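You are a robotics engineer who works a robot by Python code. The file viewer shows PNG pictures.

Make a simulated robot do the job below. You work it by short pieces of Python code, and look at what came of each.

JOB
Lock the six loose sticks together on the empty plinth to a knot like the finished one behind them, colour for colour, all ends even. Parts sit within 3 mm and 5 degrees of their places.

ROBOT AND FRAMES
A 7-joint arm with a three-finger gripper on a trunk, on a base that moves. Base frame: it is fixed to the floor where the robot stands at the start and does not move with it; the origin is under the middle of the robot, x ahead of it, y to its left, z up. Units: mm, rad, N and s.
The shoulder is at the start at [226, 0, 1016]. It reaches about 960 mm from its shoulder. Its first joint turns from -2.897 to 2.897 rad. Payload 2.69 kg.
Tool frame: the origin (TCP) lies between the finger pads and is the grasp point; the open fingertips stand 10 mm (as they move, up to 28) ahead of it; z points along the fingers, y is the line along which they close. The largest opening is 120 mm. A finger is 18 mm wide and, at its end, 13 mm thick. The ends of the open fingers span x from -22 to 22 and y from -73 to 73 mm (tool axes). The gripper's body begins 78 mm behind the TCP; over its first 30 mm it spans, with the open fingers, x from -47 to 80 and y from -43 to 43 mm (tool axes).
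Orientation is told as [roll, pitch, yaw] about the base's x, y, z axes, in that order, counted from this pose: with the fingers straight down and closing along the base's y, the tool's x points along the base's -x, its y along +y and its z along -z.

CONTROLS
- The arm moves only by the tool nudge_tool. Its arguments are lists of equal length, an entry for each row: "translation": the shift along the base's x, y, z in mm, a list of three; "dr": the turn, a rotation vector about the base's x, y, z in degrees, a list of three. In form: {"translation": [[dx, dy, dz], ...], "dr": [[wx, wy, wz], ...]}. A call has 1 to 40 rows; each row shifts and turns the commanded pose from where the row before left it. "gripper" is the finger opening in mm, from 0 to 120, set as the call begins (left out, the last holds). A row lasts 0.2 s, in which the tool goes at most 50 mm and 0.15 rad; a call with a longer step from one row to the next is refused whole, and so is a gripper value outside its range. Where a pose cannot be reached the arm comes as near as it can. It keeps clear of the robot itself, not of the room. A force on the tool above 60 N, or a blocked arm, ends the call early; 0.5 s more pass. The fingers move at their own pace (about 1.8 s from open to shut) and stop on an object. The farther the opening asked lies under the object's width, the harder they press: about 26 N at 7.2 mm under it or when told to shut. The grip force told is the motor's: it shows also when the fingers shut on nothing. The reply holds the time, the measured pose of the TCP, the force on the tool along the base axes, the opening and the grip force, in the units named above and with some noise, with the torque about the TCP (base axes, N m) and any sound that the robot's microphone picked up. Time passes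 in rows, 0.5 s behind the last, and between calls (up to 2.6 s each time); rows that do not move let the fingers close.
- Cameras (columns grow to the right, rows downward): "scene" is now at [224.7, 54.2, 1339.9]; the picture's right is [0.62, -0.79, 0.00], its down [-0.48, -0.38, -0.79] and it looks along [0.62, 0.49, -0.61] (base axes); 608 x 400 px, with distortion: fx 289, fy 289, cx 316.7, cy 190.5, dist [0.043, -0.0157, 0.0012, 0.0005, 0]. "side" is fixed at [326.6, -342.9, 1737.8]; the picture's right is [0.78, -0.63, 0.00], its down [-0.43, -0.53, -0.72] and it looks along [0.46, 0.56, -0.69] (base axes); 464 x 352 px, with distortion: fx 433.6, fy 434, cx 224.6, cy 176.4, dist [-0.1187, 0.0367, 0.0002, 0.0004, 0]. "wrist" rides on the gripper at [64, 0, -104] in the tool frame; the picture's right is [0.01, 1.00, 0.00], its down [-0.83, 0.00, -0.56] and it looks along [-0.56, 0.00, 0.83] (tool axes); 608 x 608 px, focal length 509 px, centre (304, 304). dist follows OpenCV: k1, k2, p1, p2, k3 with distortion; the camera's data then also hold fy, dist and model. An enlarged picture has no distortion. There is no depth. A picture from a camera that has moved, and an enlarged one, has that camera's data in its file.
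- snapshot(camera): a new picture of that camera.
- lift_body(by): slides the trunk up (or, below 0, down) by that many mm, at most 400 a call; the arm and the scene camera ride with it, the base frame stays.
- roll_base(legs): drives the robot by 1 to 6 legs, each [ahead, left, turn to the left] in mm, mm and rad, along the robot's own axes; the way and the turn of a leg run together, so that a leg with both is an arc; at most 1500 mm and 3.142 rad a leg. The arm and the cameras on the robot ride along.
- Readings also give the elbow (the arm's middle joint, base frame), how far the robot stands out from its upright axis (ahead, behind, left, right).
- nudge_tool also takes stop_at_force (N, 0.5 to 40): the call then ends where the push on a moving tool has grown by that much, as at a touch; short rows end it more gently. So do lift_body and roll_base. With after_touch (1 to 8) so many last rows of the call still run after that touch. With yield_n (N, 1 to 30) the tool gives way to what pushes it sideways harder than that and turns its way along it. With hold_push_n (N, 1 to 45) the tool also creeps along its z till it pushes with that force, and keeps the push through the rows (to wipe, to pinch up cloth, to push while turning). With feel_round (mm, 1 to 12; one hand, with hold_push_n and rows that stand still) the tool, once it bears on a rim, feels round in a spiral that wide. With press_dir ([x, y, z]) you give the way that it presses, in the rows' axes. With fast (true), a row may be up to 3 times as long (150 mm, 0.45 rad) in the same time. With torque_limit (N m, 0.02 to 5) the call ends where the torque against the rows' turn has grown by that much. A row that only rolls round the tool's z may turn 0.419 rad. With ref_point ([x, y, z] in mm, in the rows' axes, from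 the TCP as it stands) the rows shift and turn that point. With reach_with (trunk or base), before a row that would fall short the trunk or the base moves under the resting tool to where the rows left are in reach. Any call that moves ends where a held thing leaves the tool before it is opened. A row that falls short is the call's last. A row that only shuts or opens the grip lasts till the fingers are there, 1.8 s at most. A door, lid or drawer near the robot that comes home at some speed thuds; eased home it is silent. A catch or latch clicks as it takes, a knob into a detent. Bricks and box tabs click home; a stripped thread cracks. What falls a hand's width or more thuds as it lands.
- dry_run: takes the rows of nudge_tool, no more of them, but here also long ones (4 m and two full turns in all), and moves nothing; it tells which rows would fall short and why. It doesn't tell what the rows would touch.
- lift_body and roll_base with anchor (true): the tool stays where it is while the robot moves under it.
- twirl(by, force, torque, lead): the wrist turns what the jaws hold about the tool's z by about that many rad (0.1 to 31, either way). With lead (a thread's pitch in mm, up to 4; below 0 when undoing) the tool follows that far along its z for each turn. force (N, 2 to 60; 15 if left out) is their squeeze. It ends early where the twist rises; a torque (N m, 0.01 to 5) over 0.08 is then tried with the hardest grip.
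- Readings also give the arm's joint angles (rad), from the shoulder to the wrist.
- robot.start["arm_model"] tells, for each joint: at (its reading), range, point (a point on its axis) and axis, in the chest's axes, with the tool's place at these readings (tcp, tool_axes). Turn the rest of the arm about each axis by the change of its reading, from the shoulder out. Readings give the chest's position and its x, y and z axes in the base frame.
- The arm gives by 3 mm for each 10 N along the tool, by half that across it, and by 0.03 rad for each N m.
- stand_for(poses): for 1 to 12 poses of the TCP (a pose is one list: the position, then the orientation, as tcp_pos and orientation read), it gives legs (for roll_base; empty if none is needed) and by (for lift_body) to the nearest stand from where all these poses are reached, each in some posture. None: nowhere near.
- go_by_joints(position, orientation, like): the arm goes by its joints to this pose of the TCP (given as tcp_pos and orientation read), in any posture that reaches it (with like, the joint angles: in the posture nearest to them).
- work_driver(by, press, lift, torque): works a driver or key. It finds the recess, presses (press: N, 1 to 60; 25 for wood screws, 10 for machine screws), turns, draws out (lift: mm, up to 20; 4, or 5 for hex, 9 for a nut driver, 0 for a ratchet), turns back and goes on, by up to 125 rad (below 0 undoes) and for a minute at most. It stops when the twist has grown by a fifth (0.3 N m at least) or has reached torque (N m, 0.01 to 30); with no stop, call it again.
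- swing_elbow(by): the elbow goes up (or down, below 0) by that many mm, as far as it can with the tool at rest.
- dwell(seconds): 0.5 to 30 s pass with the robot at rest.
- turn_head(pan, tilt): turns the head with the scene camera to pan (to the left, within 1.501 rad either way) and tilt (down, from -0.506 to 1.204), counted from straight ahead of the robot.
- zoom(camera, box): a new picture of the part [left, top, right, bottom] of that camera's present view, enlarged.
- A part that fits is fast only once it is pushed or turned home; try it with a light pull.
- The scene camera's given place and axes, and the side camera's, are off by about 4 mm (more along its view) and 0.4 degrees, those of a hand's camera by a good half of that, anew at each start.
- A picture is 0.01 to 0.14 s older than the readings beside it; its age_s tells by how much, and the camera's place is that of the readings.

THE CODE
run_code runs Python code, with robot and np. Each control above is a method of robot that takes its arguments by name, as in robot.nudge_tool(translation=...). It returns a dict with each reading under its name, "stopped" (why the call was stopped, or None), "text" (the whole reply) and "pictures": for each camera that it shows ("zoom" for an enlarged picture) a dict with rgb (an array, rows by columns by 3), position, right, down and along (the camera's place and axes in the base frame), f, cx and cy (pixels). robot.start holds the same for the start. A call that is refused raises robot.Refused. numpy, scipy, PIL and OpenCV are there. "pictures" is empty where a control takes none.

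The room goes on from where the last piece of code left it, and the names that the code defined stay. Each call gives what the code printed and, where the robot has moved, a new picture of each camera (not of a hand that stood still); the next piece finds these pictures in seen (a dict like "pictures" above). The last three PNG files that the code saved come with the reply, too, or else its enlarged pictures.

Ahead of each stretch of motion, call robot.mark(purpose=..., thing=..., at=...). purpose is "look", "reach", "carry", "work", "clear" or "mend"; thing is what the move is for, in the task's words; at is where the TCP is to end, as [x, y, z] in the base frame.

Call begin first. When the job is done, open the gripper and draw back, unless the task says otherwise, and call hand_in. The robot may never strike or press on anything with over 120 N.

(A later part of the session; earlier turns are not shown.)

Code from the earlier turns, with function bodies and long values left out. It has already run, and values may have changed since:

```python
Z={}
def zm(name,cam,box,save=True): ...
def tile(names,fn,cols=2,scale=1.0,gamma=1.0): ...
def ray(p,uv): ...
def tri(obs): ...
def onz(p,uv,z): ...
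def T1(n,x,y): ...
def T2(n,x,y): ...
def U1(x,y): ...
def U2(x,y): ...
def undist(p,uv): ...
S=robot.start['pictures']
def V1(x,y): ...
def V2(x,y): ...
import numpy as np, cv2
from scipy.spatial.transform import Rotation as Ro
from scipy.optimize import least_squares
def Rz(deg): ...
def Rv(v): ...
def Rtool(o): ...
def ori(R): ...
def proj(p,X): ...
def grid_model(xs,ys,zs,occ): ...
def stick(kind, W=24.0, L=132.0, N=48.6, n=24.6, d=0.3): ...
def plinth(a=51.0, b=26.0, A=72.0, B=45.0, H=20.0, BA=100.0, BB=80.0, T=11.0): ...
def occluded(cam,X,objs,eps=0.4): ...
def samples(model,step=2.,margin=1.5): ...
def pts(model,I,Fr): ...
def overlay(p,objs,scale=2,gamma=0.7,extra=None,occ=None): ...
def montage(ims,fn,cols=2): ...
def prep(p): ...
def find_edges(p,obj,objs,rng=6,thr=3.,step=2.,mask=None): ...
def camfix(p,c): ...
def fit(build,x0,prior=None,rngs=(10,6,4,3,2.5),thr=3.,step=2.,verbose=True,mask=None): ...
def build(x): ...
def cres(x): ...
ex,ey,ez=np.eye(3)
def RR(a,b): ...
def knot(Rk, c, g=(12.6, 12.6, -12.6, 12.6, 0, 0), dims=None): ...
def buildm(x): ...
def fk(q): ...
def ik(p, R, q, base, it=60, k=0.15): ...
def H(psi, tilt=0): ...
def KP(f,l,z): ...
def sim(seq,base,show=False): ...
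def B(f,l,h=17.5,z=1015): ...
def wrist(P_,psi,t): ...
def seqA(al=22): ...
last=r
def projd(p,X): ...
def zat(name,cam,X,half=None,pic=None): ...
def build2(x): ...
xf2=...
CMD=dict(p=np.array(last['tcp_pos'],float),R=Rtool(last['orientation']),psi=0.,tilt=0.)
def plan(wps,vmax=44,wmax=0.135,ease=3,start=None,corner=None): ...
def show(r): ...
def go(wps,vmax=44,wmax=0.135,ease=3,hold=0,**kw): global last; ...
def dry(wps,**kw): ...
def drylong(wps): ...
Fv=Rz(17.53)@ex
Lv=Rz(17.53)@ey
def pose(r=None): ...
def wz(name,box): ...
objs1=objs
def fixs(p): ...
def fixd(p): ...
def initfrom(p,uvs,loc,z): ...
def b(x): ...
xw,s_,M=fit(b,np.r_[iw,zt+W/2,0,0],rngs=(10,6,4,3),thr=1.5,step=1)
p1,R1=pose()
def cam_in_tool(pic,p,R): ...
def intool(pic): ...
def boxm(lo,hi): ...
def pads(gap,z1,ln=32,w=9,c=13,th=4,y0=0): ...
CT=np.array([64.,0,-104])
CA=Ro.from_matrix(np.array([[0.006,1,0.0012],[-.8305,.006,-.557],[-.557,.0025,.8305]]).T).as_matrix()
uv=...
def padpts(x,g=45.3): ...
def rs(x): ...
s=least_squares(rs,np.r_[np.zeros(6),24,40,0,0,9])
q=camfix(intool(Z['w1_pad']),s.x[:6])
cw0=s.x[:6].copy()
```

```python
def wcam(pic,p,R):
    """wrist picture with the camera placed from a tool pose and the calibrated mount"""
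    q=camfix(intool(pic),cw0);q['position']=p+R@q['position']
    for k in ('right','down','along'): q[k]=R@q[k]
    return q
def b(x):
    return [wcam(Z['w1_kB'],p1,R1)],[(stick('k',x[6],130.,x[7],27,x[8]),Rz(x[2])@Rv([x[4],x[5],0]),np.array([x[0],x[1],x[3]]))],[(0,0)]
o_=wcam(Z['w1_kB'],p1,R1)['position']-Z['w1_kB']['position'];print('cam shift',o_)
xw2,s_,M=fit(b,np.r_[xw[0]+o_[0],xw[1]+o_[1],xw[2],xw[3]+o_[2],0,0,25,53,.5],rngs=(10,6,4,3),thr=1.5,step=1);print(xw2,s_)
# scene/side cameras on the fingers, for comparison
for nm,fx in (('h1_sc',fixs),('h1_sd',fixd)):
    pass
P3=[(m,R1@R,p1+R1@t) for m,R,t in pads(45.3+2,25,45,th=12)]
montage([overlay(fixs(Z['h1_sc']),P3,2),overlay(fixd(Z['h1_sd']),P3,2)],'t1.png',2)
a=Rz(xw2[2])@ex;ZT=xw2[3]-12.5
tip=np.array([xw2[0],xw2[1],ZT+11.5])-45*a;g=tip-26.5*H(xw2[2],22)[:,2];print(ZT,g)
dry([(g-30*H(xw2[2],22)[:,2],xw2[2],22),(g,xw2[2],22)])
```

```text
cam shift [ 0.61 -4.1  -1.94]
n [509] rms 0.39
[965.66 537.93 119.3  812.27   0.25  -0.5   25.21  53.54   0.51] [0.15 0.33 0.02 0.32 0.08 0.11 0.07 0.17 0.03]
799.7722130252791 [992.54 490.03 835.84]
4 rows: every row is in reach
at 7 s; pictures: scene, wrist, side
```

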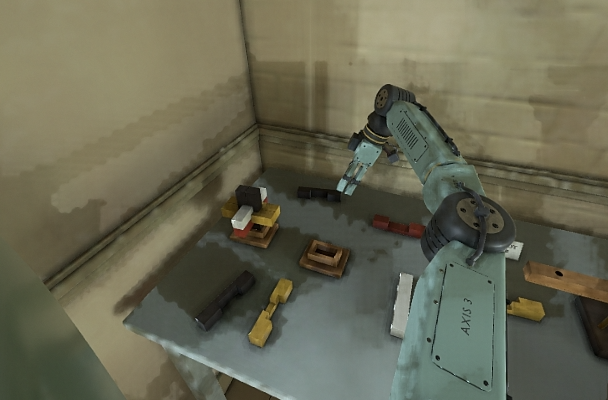

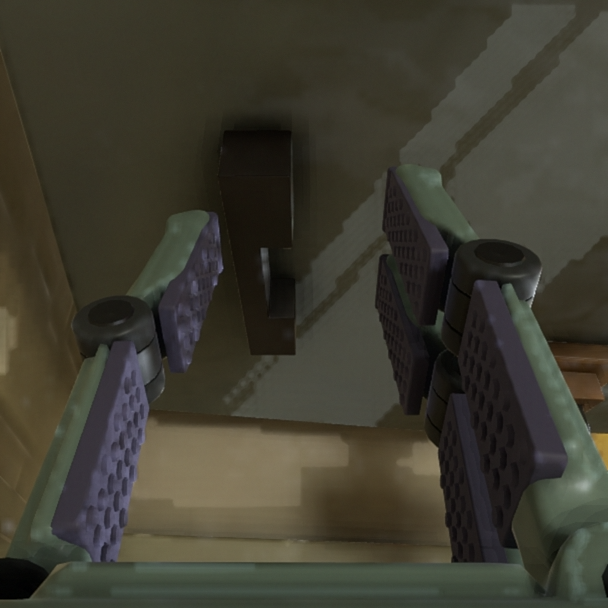

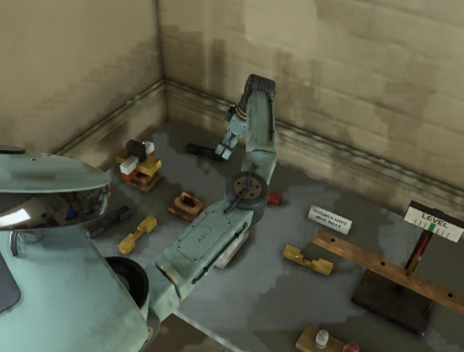

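View /workdir/runs/start0/t1.png

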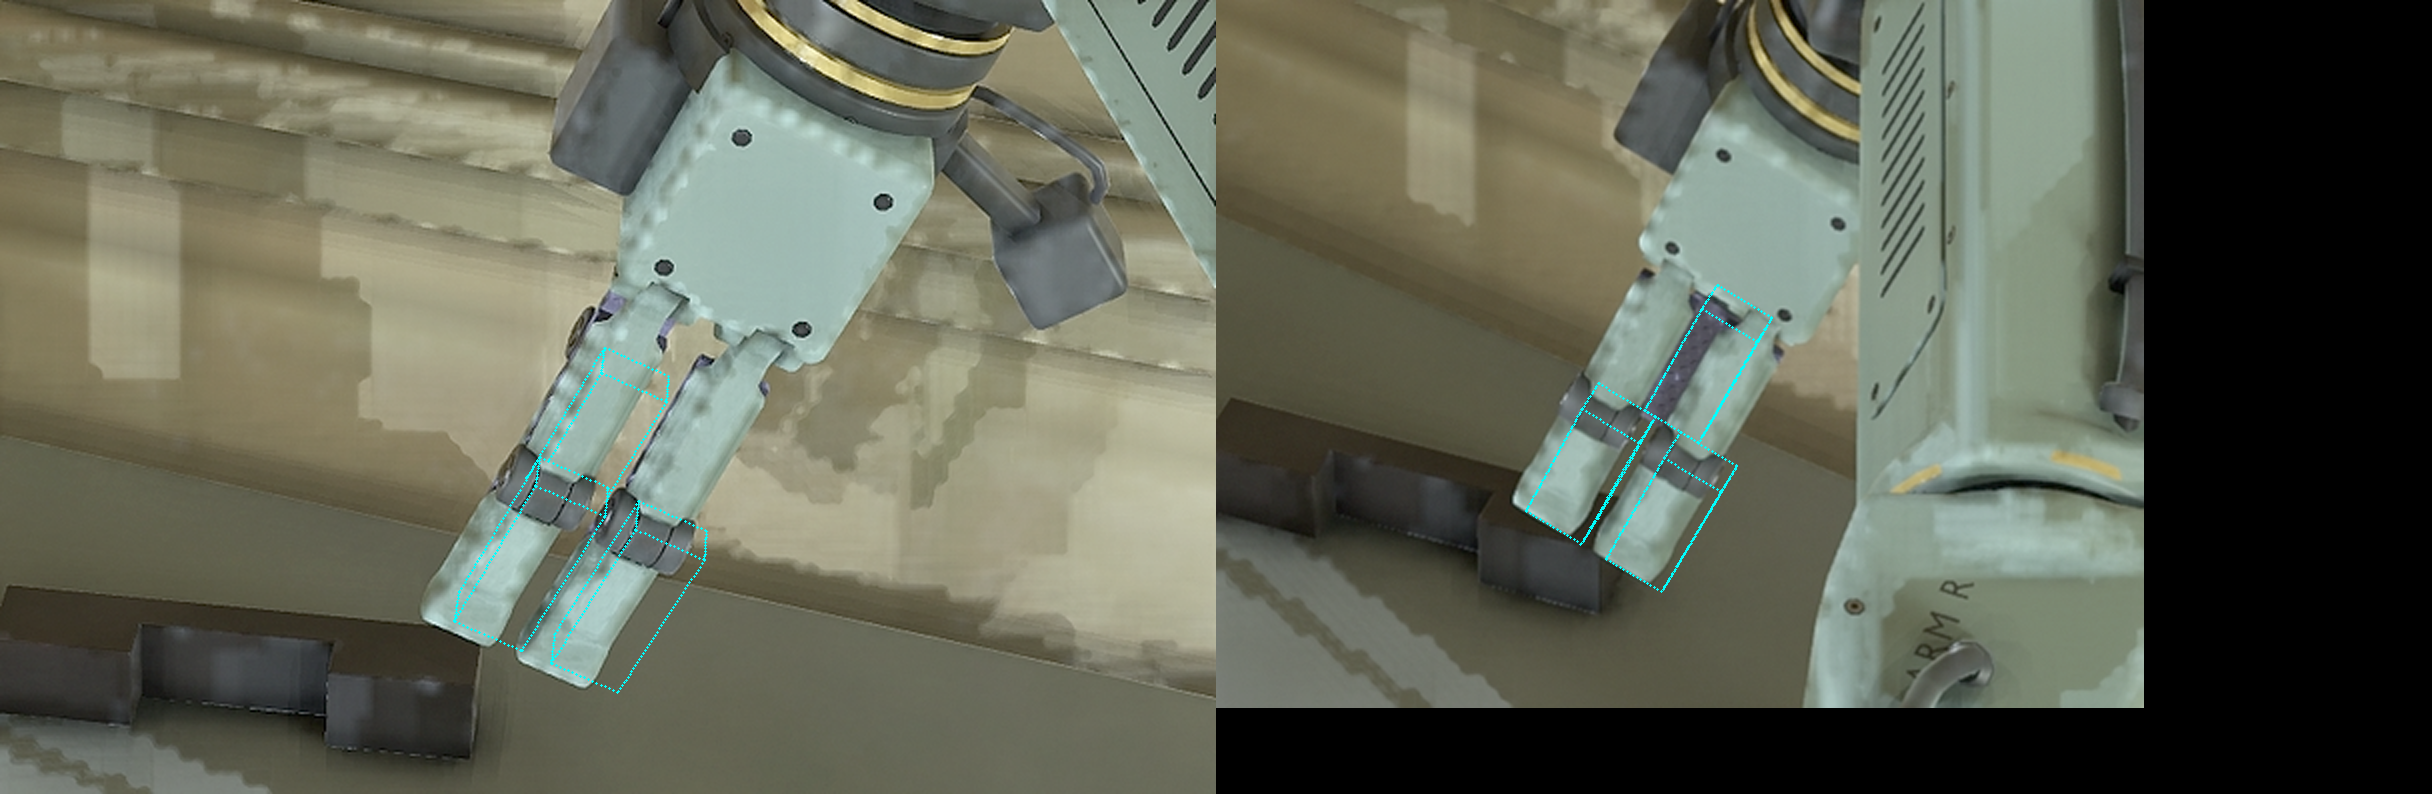

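```python
off=CMD['p']-p1
robot.mark(purpose='reach',thing='far black stick',at=g.round(1).tolist())
r=go([(g+off-28*H(119.3,22)[:,2],119.3,22),(g+off,119.3,22)],vmax=20,ease=2)
DIM=(25.15,130.,53.4,27.3,0.5)
def Tt(R,t,p,Rt): return Rt.T@R,Rt.T@(t-p)
def fit_stick(pic,kd,R,t,others=(),rngs=(12,8,5,3),thr=1.5,prior=(5,5,5,3,3,3),step=1.,verbose=True,mask=None):
    m=stick(kd,*DIM) if isinstance(kd,str) else kd
    pl=pic if isinstance(pic,list) else [pic]
    def b(x): return pl,[(m,Rv(x[3:])@R,t+x[:3])]+list(others),[(i,0) for i in range(len(pl))]
    x,s_,M=fit(b,np.zeros(6),prior=lambda x:x/np.array(prior),rngs=rngs,thr=thr,step=step,verbose=verbose,mask=mask)
    if verbose: print(' moved',x,'sd',s_)
    return b(x)[1][0],M
def fingers(gap,p,R,z1=26.5):
    I3=np.eye(3);o=[]
    for cx_,sg in ((0,-1),(13,1),(-13,1)):
        ys=sorted([sg*gap/2,sg*(gap/2+15)]);o.append((boxm([cx_-9.5,ys[0],z1-46],[cx_+9.5,ys[1],z1]),R,p))
        ys=sorted([sg*(gap/2+2),sg*(gap/2+24)]);o.append((boxm([cx_-11,ys[0],-80],[cx_+11,ys[1],z1-44]),R,p))
    o.append((boxm([-32,-43,-150],[32,43,-80]),R,p))
    return o
p2,R2=pose();pic=wcam(wz('w2',[104,0,504,400]),p2,R2)
ob,M=fit_stick(pic,'k',Rz(119.3),np.array([xw2[0],xw2[1],xw2[3]]),fingers(45.3,p2,R2,25))
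print('in tool',Tt(ob[1],ob[2],p2,R2))
montage([overlay(pic,[ob],2,0.5,extra=M[0][2],occ=fingers(45.3,p2,R2,25))],'t1.png',1)
```

```text
t 8.2 stopped None tcp [993.6 492.7 843.8] off cmd [1.64 3.06 7.56] [ 0.68 -0.84  0.13] F [3.2, 0.6, 8.8] M [0.07, -0.17, -0.02] gap 48.4 2.0 q [-0.175, 1.581, -1.407, 0.674, 1.81, -1.534, -1.232] elbow [771.6, 168.1, 1027.3] chest [320.4, 70.4, 1016.1]
["joints allow a turn about the tool's z of: [4.363, -1.745]"]
n [69] rms 0.79
 moved [-4.53  6.65 -5.28  1.04 -6.44  4.35] sd [0.31 0.51 0.49 0.29 0.47 0.08]
in tool (array([[-0.91,  0.1 , -0.41],
       [ 0.07,  0.99,  0.09],
       [ 0.41,  0.05, -0.91]]), array([-42.74,   3.47,  57.11]))
at 8 s; pictures: scene, wrist, side, t1.png
```

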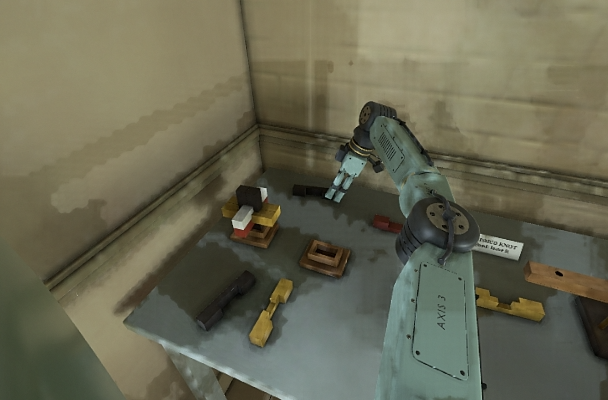

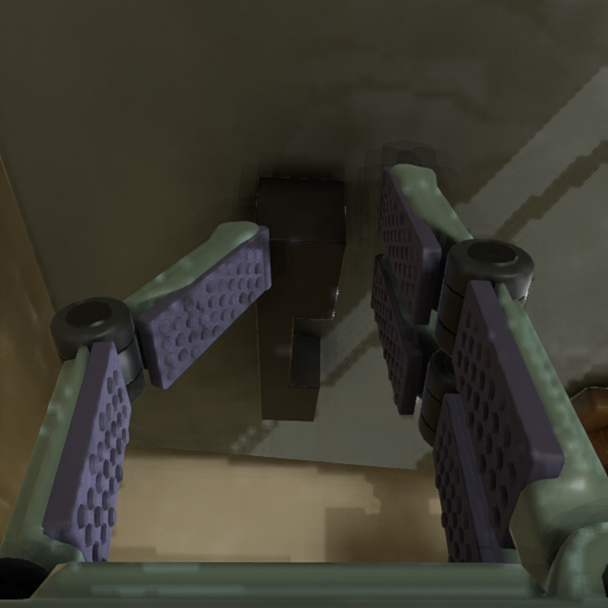

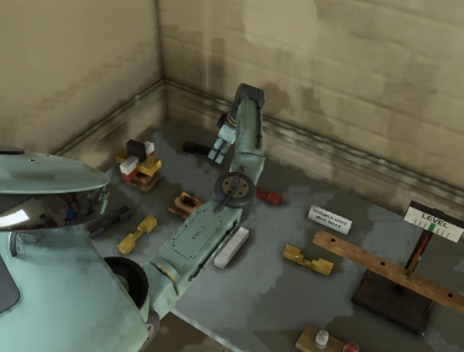

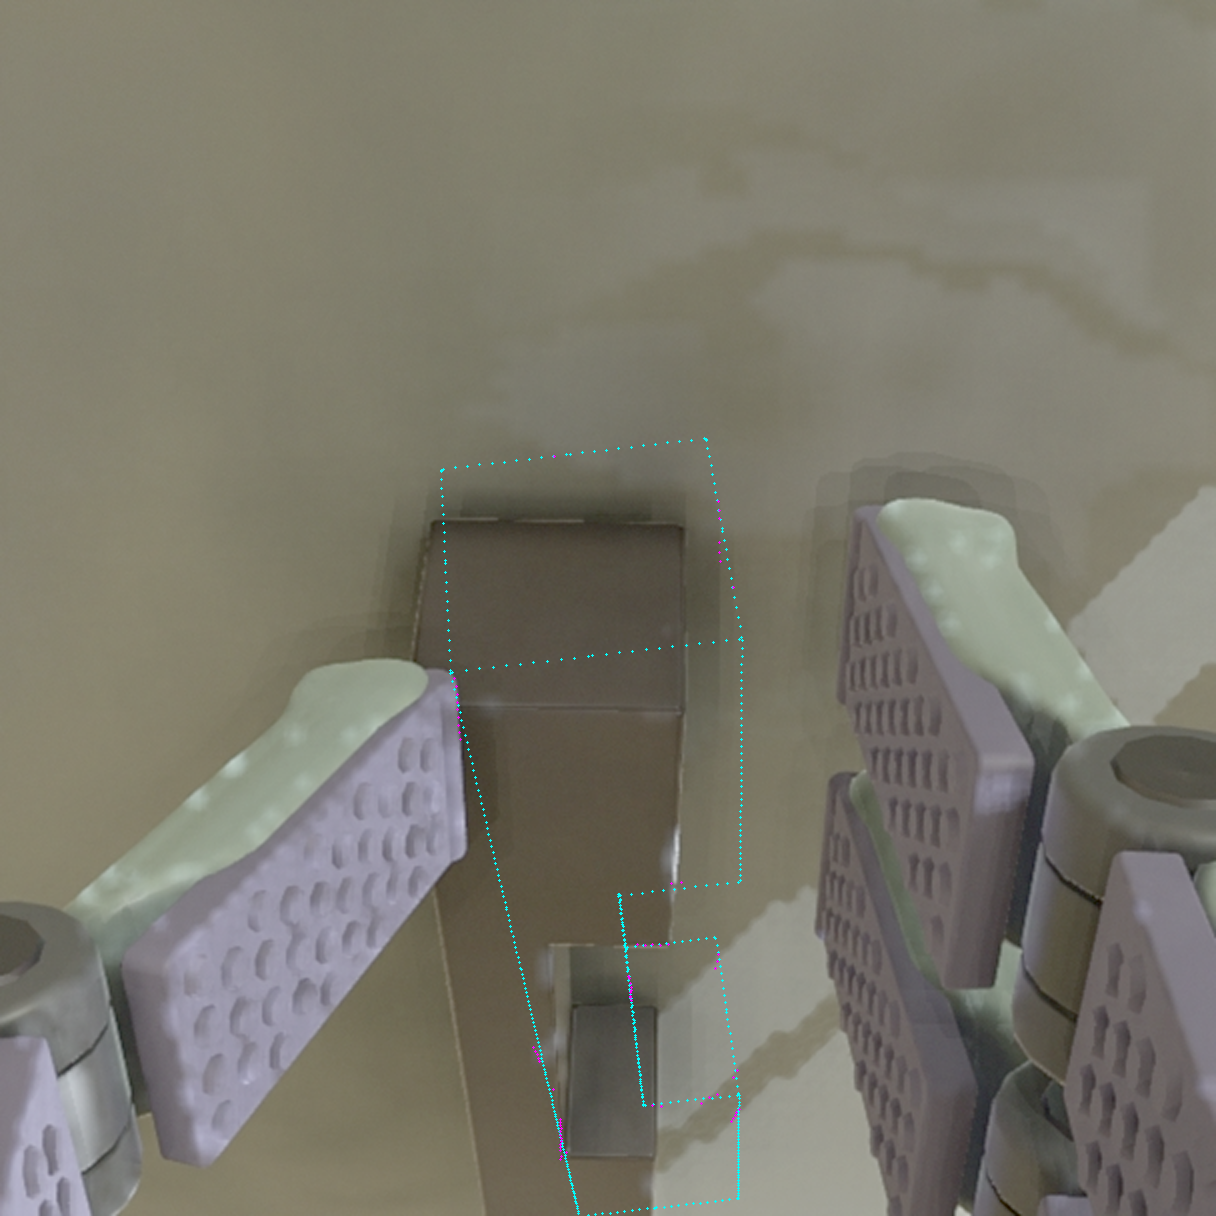

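```python
pic=wcam(wz('w2',[160,150,450,440]),p2,R2)
pl=wcam(seen['wrist'],p2,R2)
iw=initfrom(pl,[(346,242),(334,319),(317,420),(262,419)],[(-65,12.5),(-26.7,12.5),(65,12.5),(65,-12.5)],ZT+25);print(iw)
fg=fingers(45.3,p2,R2,25)+[(boxm([-10,-30,-10],[10,-8,25]),R2,p2)]
ob,M=fit_stick(pic,'k',Rz(iw[2]),np.r_[iw[:2],ZT+12.5],fg,rngs=(14,10,6,4,3))
print(ob[2],Ro.from_matrix(ob[1]).as_euler('xyz',degrees=True))
print('in tool',Tt(ob[1],ob[2],p2,R2))
zat('s3_kB','scene',objs1[2][2]+[20,30,0],54,seen['scene']);zat('d3_kB','side',objs1[2][2]+[20,30,0],42,seen['side'])
def b(x):
    return [fixs(Z['s3_kB']),fixd(Z['d3_kB'])],[(stick('k',*DIM),Rz(x[2]),np.array([x[0],x[1],805]))],[(0,0),(1,0)]
xk,s_,M2=fit(b,np.r_[ob[2][:2]+[5,8],iw[2]],rngs=(10,6,4,3));print(xk,s_)
montage([overlay(pic,[ob],1,0.5,extra=M[0][2],occ=fg)]+[overlay(q,b(xk)[1],1,0.6) for q in b(xk)[0]],'t1.png',3)
```

```text
[962.28 554.8  117.1 ]
n [314] rms 0.55
 moved [ 1.87 -2.55  5.33 -0.44 -0.59 -4.92] sd [0.08 0.16 0.11 0.08 0.09 0.03]
[964.15 552.25 817.61] [ -0.35   0.65 112.18]
in tool (array([[-0.91, -0.12, -0.39],
       [-0.13,  0.99, -0.01],
       [ 0.39,  0.04, -0.92]]), array([-51.52,  -3.12,  49.35]))
n [204, 183] rms 0.56
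[968.63 564.47 112.21] [0.07 0.09 0.12]
at 8 s; pictures: t1.png
```

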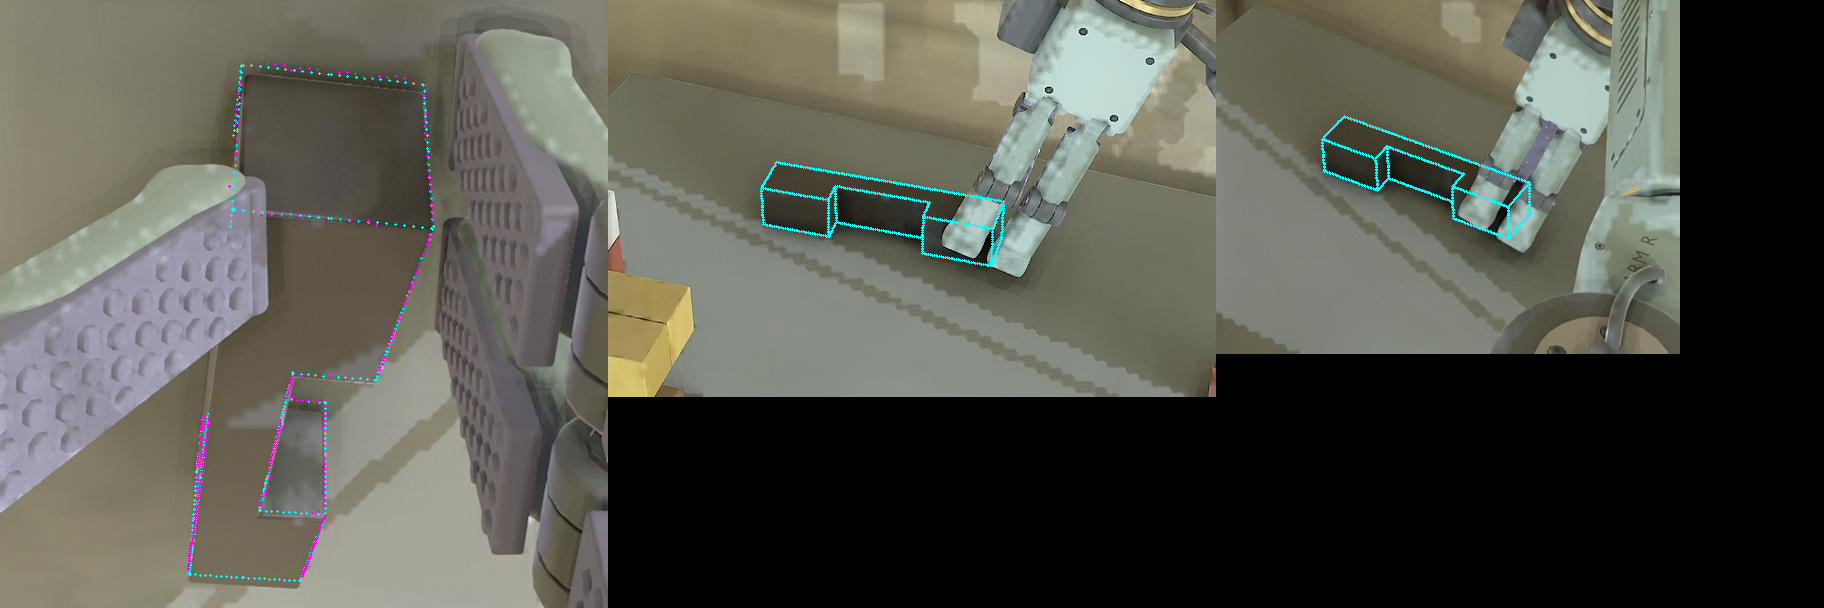

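```python
a=Rz(112.2)@ex;tip=np.array([963.6,555.5,ZT+11.5])-45*a;g=tip-26.5*H(112.2,22)[:,2];pre=g-36*H(112.2,22)[:,2]
print(g,pre,CMD['p'])
robot.mark(purpose='mend',thing='far black stick',at=pre.round(1).tolist())
r=go([(CMD['p']+[0,0,24],119.3,22),(pre,112.2,22)],vmax=14,wmax=0.06,ease=2,gripper=56)
```

```text
[984.35 504.64 835.84] [989.45 492.16 869.22] [991.96 489.64 836.24]
t 9.7 stopped None tcp [989.7 494.8 870. ] off cmd [0.25 2.64 0.78] [ 0.09 -0.08  0.17] F [-0.1, 0.0, 0.5] M [-0.01, -0.01, 0.01] gap 56.5 0.0 q [-0.14, 1.621, -1.422, 0.756, 1.833, -1.518, -1.054] elbow [772.4, 155.8, 1041.5] chest [321.1, 71.4, 1017.9]
["joints allow a turn about the tool's z of: [4.189, -1.92]"]
at 10 s; pictures: scene, wrist, side
```

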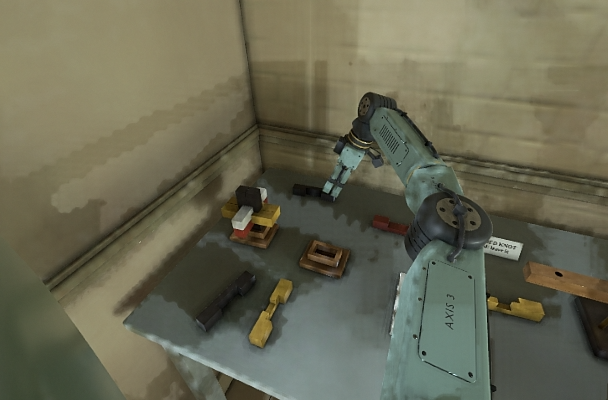

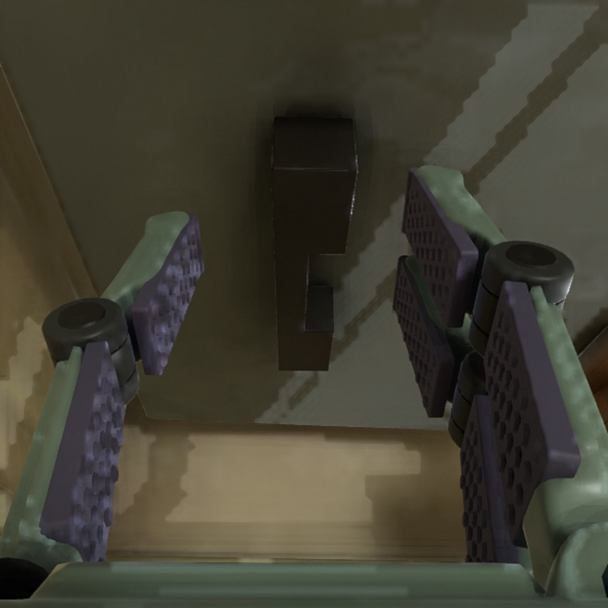

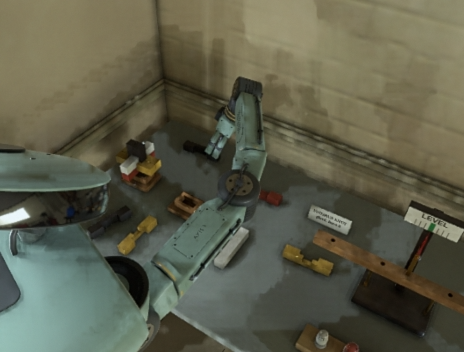

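```python
def sync():
    CMD['p'],CMD['R']=pose()
def wbox(X,p,R,pad=25,minh=55):
    q=wcam(Z['w1'],p,R);u=proj(q,X);u=np.clip(u,0,608);c=(u.max(0)+u.min(0))/2;h=min(304,max(minh,(u.max(0)-u.min(0)).max()/2+pad));c=np.clip(c,h,608-h)
    return [c[0]-h,c[1]-h,c[0]+h,c[1]+h]
def corners(ob):
    m,R,t=ob;return np.array([e[k] for e in m[1] for k in (0,1)])@R.T+t
def eul(R): return Ro.from_matrix(R).as_euler('xyz',degrees=True)
def look(name,X,pad=25):
    p,R=pose();raw=wz(name,wbox(X,p,R,pad));t_,A_=cam_in_tool(raw,p,R);print('cam in tool',t_,np.degrees(Ro.from_matrix(CA.T@A_).as_rotvec()))
    return wcam(raw,p,R)
p2,R2=pose();fg=fingers(56.5,p2,R2,24)
iw=initfrom(wcam(seen['wrist'],p2,R2),[(273,169),(356,170),(328,370),(279,370)],[(-65,-12.5),(-65,12.5),(65,12.5),(65,-12.5)],ZT+25);print(iw)
ob=(stick('k',*DIM),Rz(iw[2]),np.r_[iw[:2],ZT+12.5])
pic=look('w3',corners(ob))
ob,M=fit_stick(pic,'k',ob[1],ob[2],fg);print(ob[2],eul(ob[1]))
ob_,M_=fit_stick(wcam(seen['wrist'],p2,R2),'k',ob[1],ob[2],fg,rngs=(4,3));print(ob_[2],eul(ob_[1]))
montage([overlay(pic,[ob],1,0.5,extra=M[0][2],occ=fg)],'t1.png',1)
```

```text
[961.62 556.55 111.1 ]
cam in tool [  63.87    0.21 -103.46] [0.08 0.03 0.19]
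n [361] rms 0.47
 moved [ 0.02 -0.03  0.12  0.65  0.25 -0.04] sd [0.06 0.11 0.1  0.07 0.14 0.02]
[961.65 556.52 812.4 ] [ -0.    -0.7  111.06]
n [361] rms 0.46
 moved [-0.18  0.33 -0.43 -0.07 -0.19  0.08] sd [0.12 0.25 0.23 0.15 0.28 0.05]
[961.47 556.85 811.96] [ -0.15  -0.56 111.14]
at 10 s; pictures: t1.png
```

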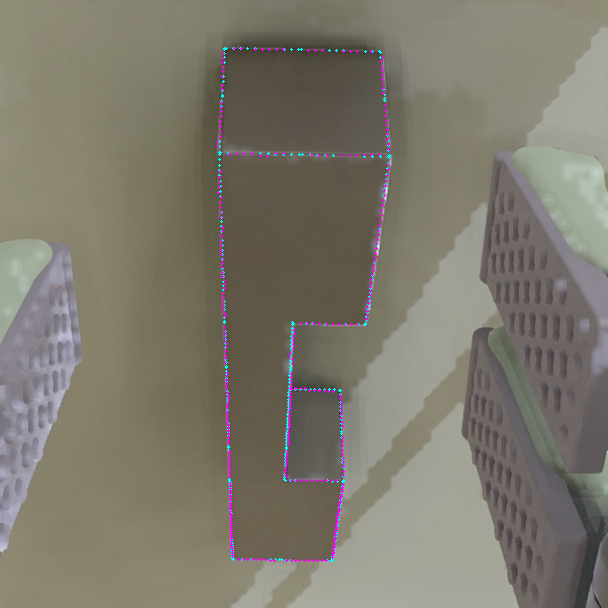

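```python
CTn=np.array([63.85,0.35,-103.3]);CAn=CA@Rv(CA.T@np.zeros(3))
t_,A_=cam_in_tool(Z['w3'],p2,R2);CAn=Ro.from_matrix(np.array([A_,cam_in_tool(S['wrist'],*pose(robot.start))[1]])).mean().as_matrix()
def pfc(raw):
    R=Ro.from_matrix(np.stack([raw['right'],raw['down'],raw['along']],1)@CAn.T).as_matrix();return raw['position']-R@CTn,R
def now():
    return pfc(robot.snapshot(camera='wrist')['pictures']['wrist'])
def sync():
    CMD['p'],CMD['R']=now()
def look(name,X,pad=25):
    p,R=now();raw=wz(name,wbox(X,p,R,pad));return wcam(raw,*pfc(raw))
sync();print(CMD['p'],p2)
yaw=111.1;a=Rz(yaw)@ex;tip=np.array([961.6,556.6,ZT+11.5])-45*a;g=tip-26.5*H(yaw,22)[:,2];print(g)
robot.mark(purpose='reach',thing='far black stick',at=g.round(1).tolist())
r=go([(g,yaw,22)],vmax=14,ease=2)
p2,R2=now();fg=fingers(56.5,p2,R2,24)
pic=look('w4',corners(ob));ob,M=fit_stick(pic,'k',ob[1],ob[2],fg);print(ob[2],eul(ob[1]),'in tool',Tt(ob[1],ob[2],p2,R2))
montage([overlay(pic,[ob],1,0.5,extra=M[0][2],occ=fg)],'t1.png',1)
```

```text
[989.84 494.65 869.99] [989.7 494.8 870. ]
[981.37 505.36 835.84]
t 11.0 stopped None tcp [981.4 503.5 833.7] off cmd [ 0.03 -1.86 -2.14] [-0.01 -0.12  0.18] F [0.2, -0.4, -0.4] M [-0.01, 0.0, 0.01] gap 56.5 0.1 q [-0.129, 1.58, -1.463, 0.813, 1.827, -1.447, -1.009] elbow [775.4, 151.9, 1025.5] chest [321.2, 71.4, 1018.2]
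["joints allow a turn about the tool's z of: [4.014, -1.92]"]
n [383] rms 0.55
 moved [ 0.19 -0.91 -0.51 -0.31  0.39  0.4 ] sd [0.04 0.1  0.08 0.06 0.12 0.02]
[961.84 555.61 811.89] [  0.47  -0.55 111.45] in tool (array([[-0.93,  0.  , -0.36],
       [ 0.  ,  1.  , -0.01],
       [ 0.36, -0.01, -0.93]]), array([-41.98,   0.43,  41.55]))
at 11 s; pictures: scene, wrist, side, t1.png
```

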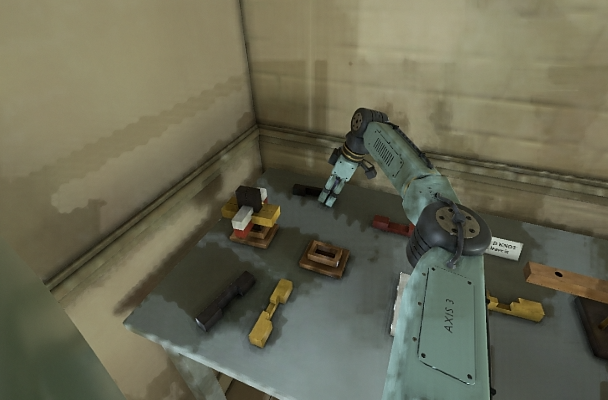

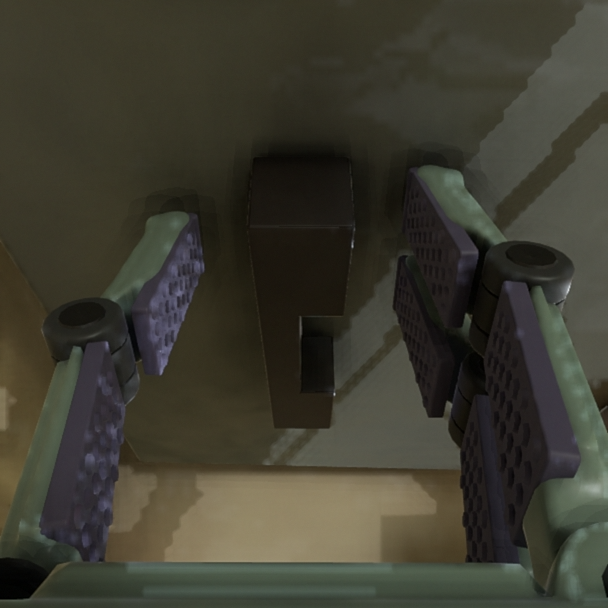

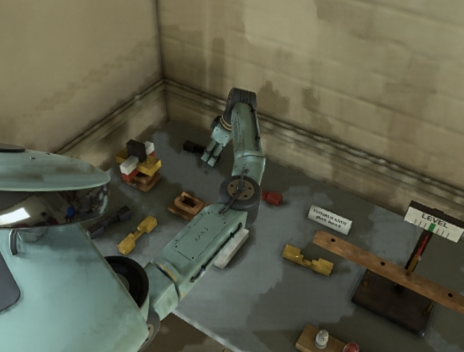

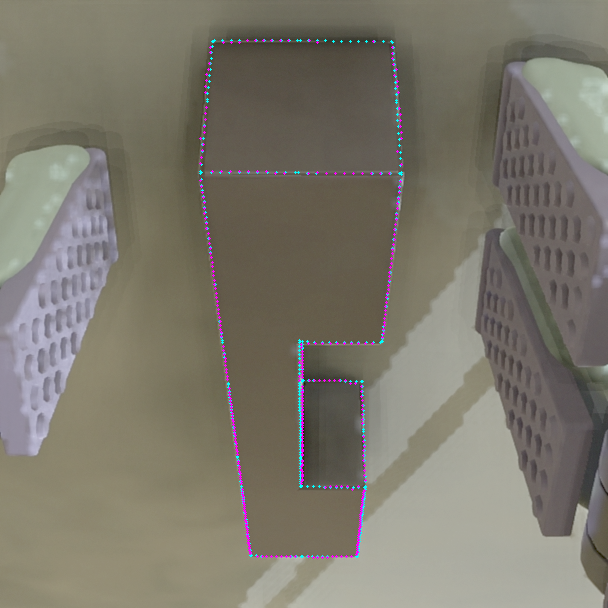

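```python
CI=dict(p=np.array([980.98,502.87,835.07]))
def go(wps,vmax=44,wmax=0.135,ease=3,hold=0,**kw):
    global last
    rows,end,Q=plan(wps,vmax,wmax,ease)
    for k in rows: rows[k]=rows[k]+[[0,0,0]]*hold
    r=robot.nudge_tool(**rows,**kw);last=r;CMD.update(end);show(r)
    CI['p']=CI['p']+np.sum(rows['translation'],0);print('  off internal',np.array(r['tcp_pos'])-CI['p'],'rows',len(Q))
    if r['stopped']: CMD['p']=np.array(r['tcp_pos'],float);CMD['R']=Rtool(r['orientation']);CI['p']=CMD['p'].copy()
    return r
def grip(w,d=(0,0,0),n=0):
    global last
    r=robot.nudge_tool(translation=[list(map(float,d))]+[[0,0,0]]*n,dr=[[0,0,0]]*(n+1),gripper=w);last=r;CMD['p']=CMD['p']+d;CI['p']=CI['p']+d;show(r);return r
print(now()[0]);sync()
robot.mark(purpose='reach',thing='far black stick',at=(CMD['p']+[0,0,1]).round(1).tolist())
r=grip(14,(0,0,1.0),4)
p2,R2=now();fg=fingers(24,p2,R2,26.5)
pic=look('w5',corners(ob));ob,M=fit_stick(pic,'k',ob[1],ob[2],fg);print(ob[2],eul(ob[1]),'in tool',Tt(ob[1],ob[2],p2,R2))
montage([overlay(pic,[ob],1,0.5,extra=M[0][2],occ=fg)],'t1.png',1)
```

```text
[981.99 505.05 834.85]
t 12.1 stopped None tcp [982.7 503.7 835.8] off cmd [ 0.71 -1.35 -0.05] [ 0.15 -0.07  0.02] F [0.9, 0.2, 0.8] M [-0.03, 0.02, 0.01] gap 25.9 25.7 q [-0.129, 1.581, -1.461, 0.813, 1.826, -1.449, -1.009] elbow [775.4, 151.9, 1025.5] chest [321.1, 71.4, 1018.2]
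['mean force: [-0.18, 0.01, 0.04]', "joints allow a turn about the tool's z of: [4.014, -1.92]"]
n [314] rms 0.49
 moved [1.22 0.09 0.88 0.06 0.17 0.19] sd [0.05 0.13 0.1  0.07 0.12 0.03]
[963.06 555.7  812.77] [  0.61  -0.67 111.64] in tool (array([[-0.93,  0.  , -0.36],
       [ 0.01,  1.  , -0.01],
       [ 0.36, -0.01, -0.93]]), array([-42.09,   0.28,  43.04]))
at 12 s; pictures: scene, wrist, side, t1.png
```

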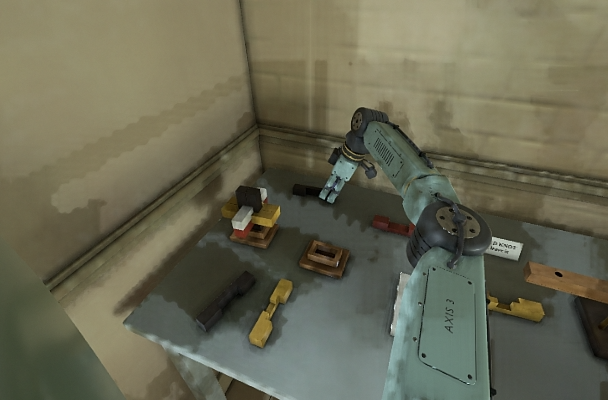

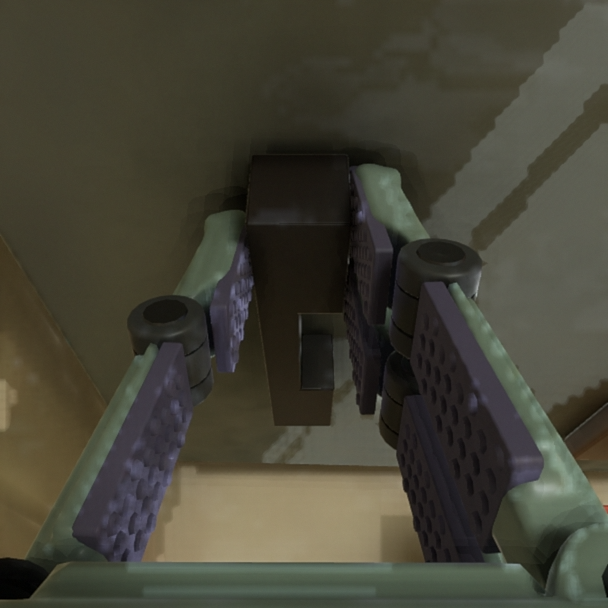

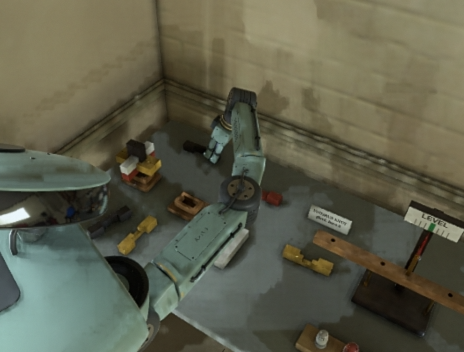

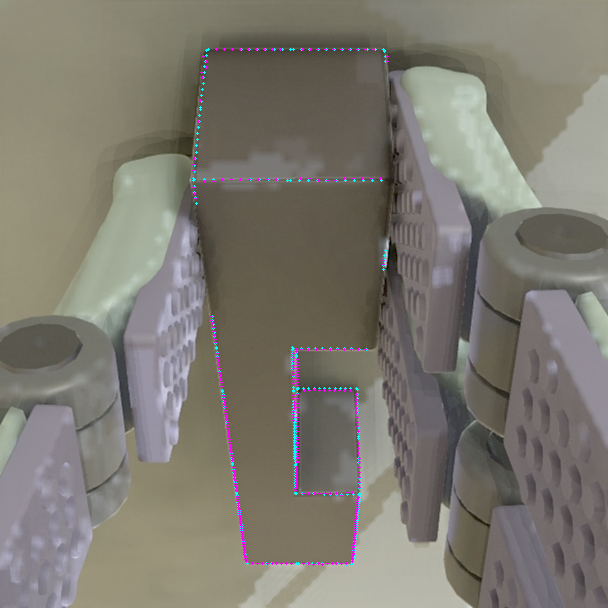

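```python
Rh,th=Tt(ob[1],ob[2],p2,R2)
c0=np.array([785.7,381.5,0]);ZF=813.5
def KP(f,l,z): return c0+f*Fv+l*Lv+z*ez
CMD['p']=CI['p']+[0.9,0.8,0]
def tcp_for(c,psi,tilt,th): return c-H(psi,tilt)@th
def check(wps,Rh,th,**kw):
    rows,end,Q=plan(wps,**kw);cs=np.array([[x,y,z] for x in(-65,0,65) for y in(-12.6,12.6) for z in(-12.6,12.6)])@Rh.T+th
    for q in Q:
        X=cs@(Rv(q[5:])@H(q[3],q[4])).T+q[:3];lo=X[X[:,2].argmin()];k=X-c0
        print(q[:5].round(),'low',lo.round(),'F',(k@Fv).min().round(),(k@Fv).max().round(),'L',(k@Lv).min().round(),(k@Lv).max().round())
    print(len(Q),robot.dry_run(**rows)['text'])
pi_=tcp_for(KP(0,13,ZF+65+18.4+14),197.53,-68,th);print(pi_)
w2=[(CMD['p']+[-12,-10,45],113,20),(np.array([895,440,955]),150,-20),(pi_+[12,4,22],190,-61),(pi_,197.53,-68)]
check(w2,Rh,th)
```

```text
[758.68 386.89 966.05]
[979. 501. 850. 112.  22.] low [994. 496. 812.] F 198.0 234.0 L 45.0 176.0
[971. 495. 878. 113.  20.] low [936. 610. 838.] F 187.0 225.0 L 40.0 173.0
[955. 482. 905. 118.  15.] low [912. 590. 854.] F 158.0 207.0 L 29.0 163.0
[945. 474. 919. 123.   9.] low [895. 572. 857.] F 136.0 196.0 L 20.0 154.0
[936. 467. 928. 128.   4.] low [881. 555. 856.] F 118.0 188.0 L 12.0 144.0
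[927. 460. 936. 133.  -2.] low [870. 538. 854.] F 101.0 180.0 L 5.0 133.0
[918. 454. 942. 138.  -8.] low [861. 520. 851.] F 86.0 173.0 L -0.0 120.0
[909. 448. 948. 144. -13.] low [853. 503. 849.] F 72.0 165.0 L -5.0 107.0
[898. 441. 954. 149. -19.] low [846. 486. 848.] F 59.0 155.0 L -9.0 94.0
[884. 434. 960. 154. -24.] low [838. 470. 848.] F 46.0 143.0 L -12.0 81.0
[867. 427. 966. 160. -30.] low [828. 454. 849.] F 32.0 127.0 L -13.0 68.0
[849. 419. 972. 165. -36.] low [819. 440. 851.] F 18.0 109.0 L -13.0 57.0
[830. 412. 978. 170. -41.] low [810. 427. 854.] F 5.0 91.0 L -13.0 47.0
[811. 405. 982. 176. -47.] low [802. 418. 857.] F -5.0 72.0 L -11.0 39.0
[794. 399. 986. 181. -52.] low [795. 411. 860.] F -13.0 54.0 L -9.0 32.0
[779. 394. 988. 186. -57.] low [791. 407. 863.] F -17.0 38.0 L -6.0 28.0
[767. 390. 986. 192. -63.] low [789. 406. 863.] F -17.0 24.0 L -3.0 25.0
[761. 388. 973. 196. -66.] low [789. 408. 852.] F -15.0 17.0 L -1.0 26.0
[759. 387. 966. 198. -68.] low [790. 409. 846.] F -14.0 14.0 L -0.0 26.0
19 every row is in reach
at 12 s; pictures: scene, wrist, side
```

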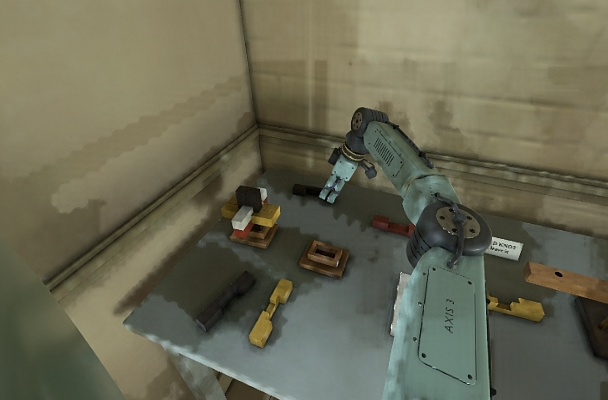

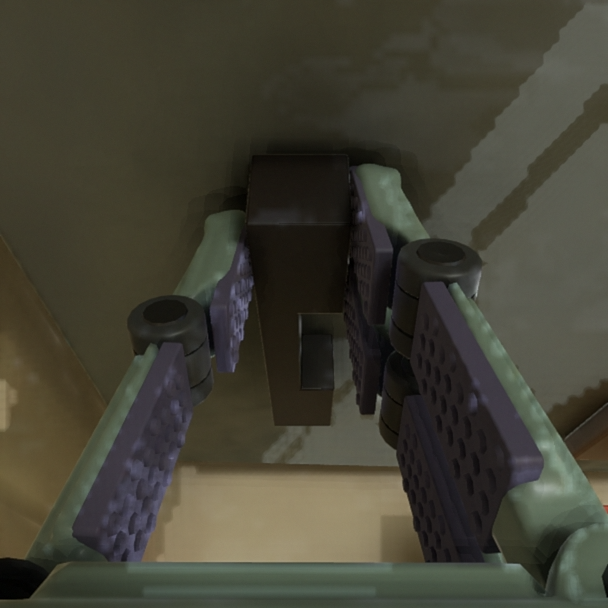

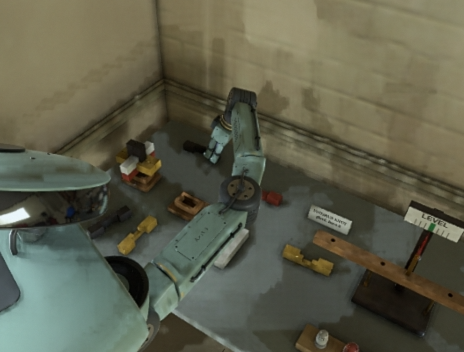

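```python
robot.mark(purpose='carry',thing='first black stick',at=(pi_-[0,0,32]).round(1).tolist())
w2=[(CMD['p']+[-10,-8,45],113,20),(np.array([895,440,968]),150,-20),(pi_+[12,4,24],190,-61),(pi_,197.53,-68)]
r=go(w2,vmax=38,wmax=0.12,ease=4)
```

```text
t 17.0 stopped None tcp [760.3 387.2 966. ] off cmd [ 1.62  0.31 -0.05] [-0.06  0.69  0.01] F [0.2, -1.0, 0.0] M [-0.03, 0.02, 0.02] gap 25.9 26.1 q [0.208, 1.969, -1.538, 2.527, 0.775, -1.805, -1.121] elbow [753.3, 35.4, 1157.9] chest [321.6, 71.6, 1015.2]
["joints allow a turn about the tool's z of: [4.363, -1.92]"]
  off internal [ 2.52  1.11 -0.05] rows 23
at 17 s; pictures: scene, wrist, side
```

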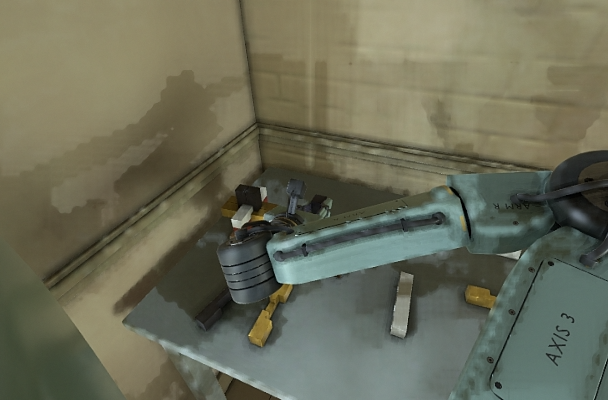

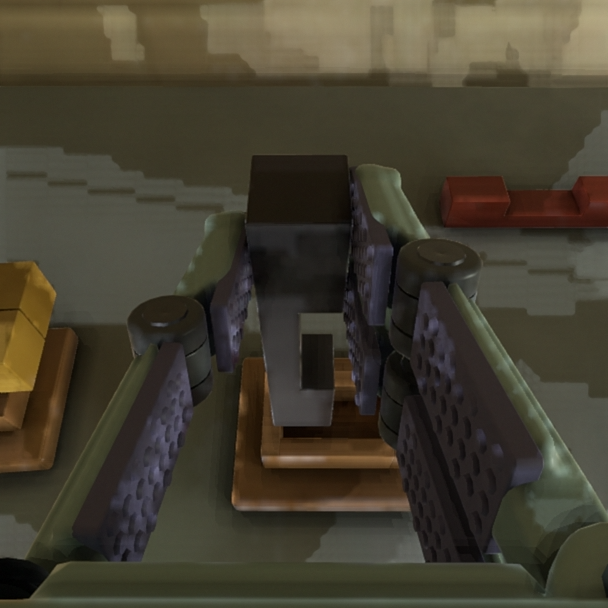

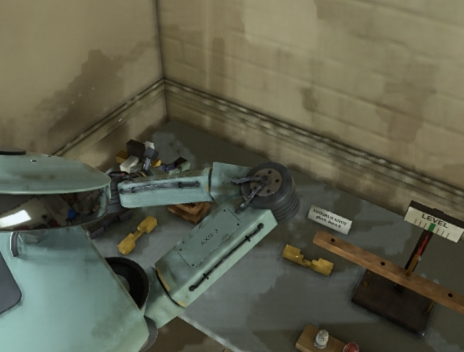

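```python
PD=np.array(xf2[39:47])*130/130.65;print(PD)
p3,R3=now();print(p3,ori(R3),last['orientation'])
def wl(name,box):
    raw=wz(name,box);return wcam(raw,*pfc(raw))
picA=wl('w6',[215,310,425,520]);picB=wl('w6b',[150,140,450,440]);picC=wl('w6c',[0,0,608,608])
p3,R3=pfc(Z['w6']);fg=fingers(24.5,p3,R3,26.5)
held,M=fit_stick(picB,'k',R3@Rh,p3+R3@th,fg,rngs=(6,4,3));print('in tool',Tt(held[1],held[2],p3,R3),np.degrees(Ro.from_matrix(R3.T@held[1]@Rh.T).as_rotvec()))
plm=(plinth(*PD),Rz(17.53),KP(0,0,ZF))
red=(stick('r',*DIM),Rz(-72.12),np.array([990.2-5,296.6-7,812.4]))
montage([overlay(picA,[held,plm],2,0.55,occ=fg),overlay(picC,[held,plm,red],2,0.55,occ=fg)],'t1.png',2)
```

```text
[52.92 27.52 70.33 43.89 18.31 99.01 77.02 13.62]
[758.24 388.94 967.11] [-0.01  1.18 -2.84] [-0.007, 1.175, -2.842]
n [317] rms 0.59
 moved [-1.47 -0.35  1.75  0.3  -0.54  0.64] sd [0.08 0.04 0.12 0.03 0.05 0.13]
in tool (array([[-0.93,  0.  , -0.37],
       [ 0.  ,  1.  ,  0.  ],
       [ 0.37, -0.  , -0.93]]), array([-41.06,   0.17,  40.97])) [ 0.64  0.61 -0.13]
at 17 s; pictures: none, as the robot has not moved
```

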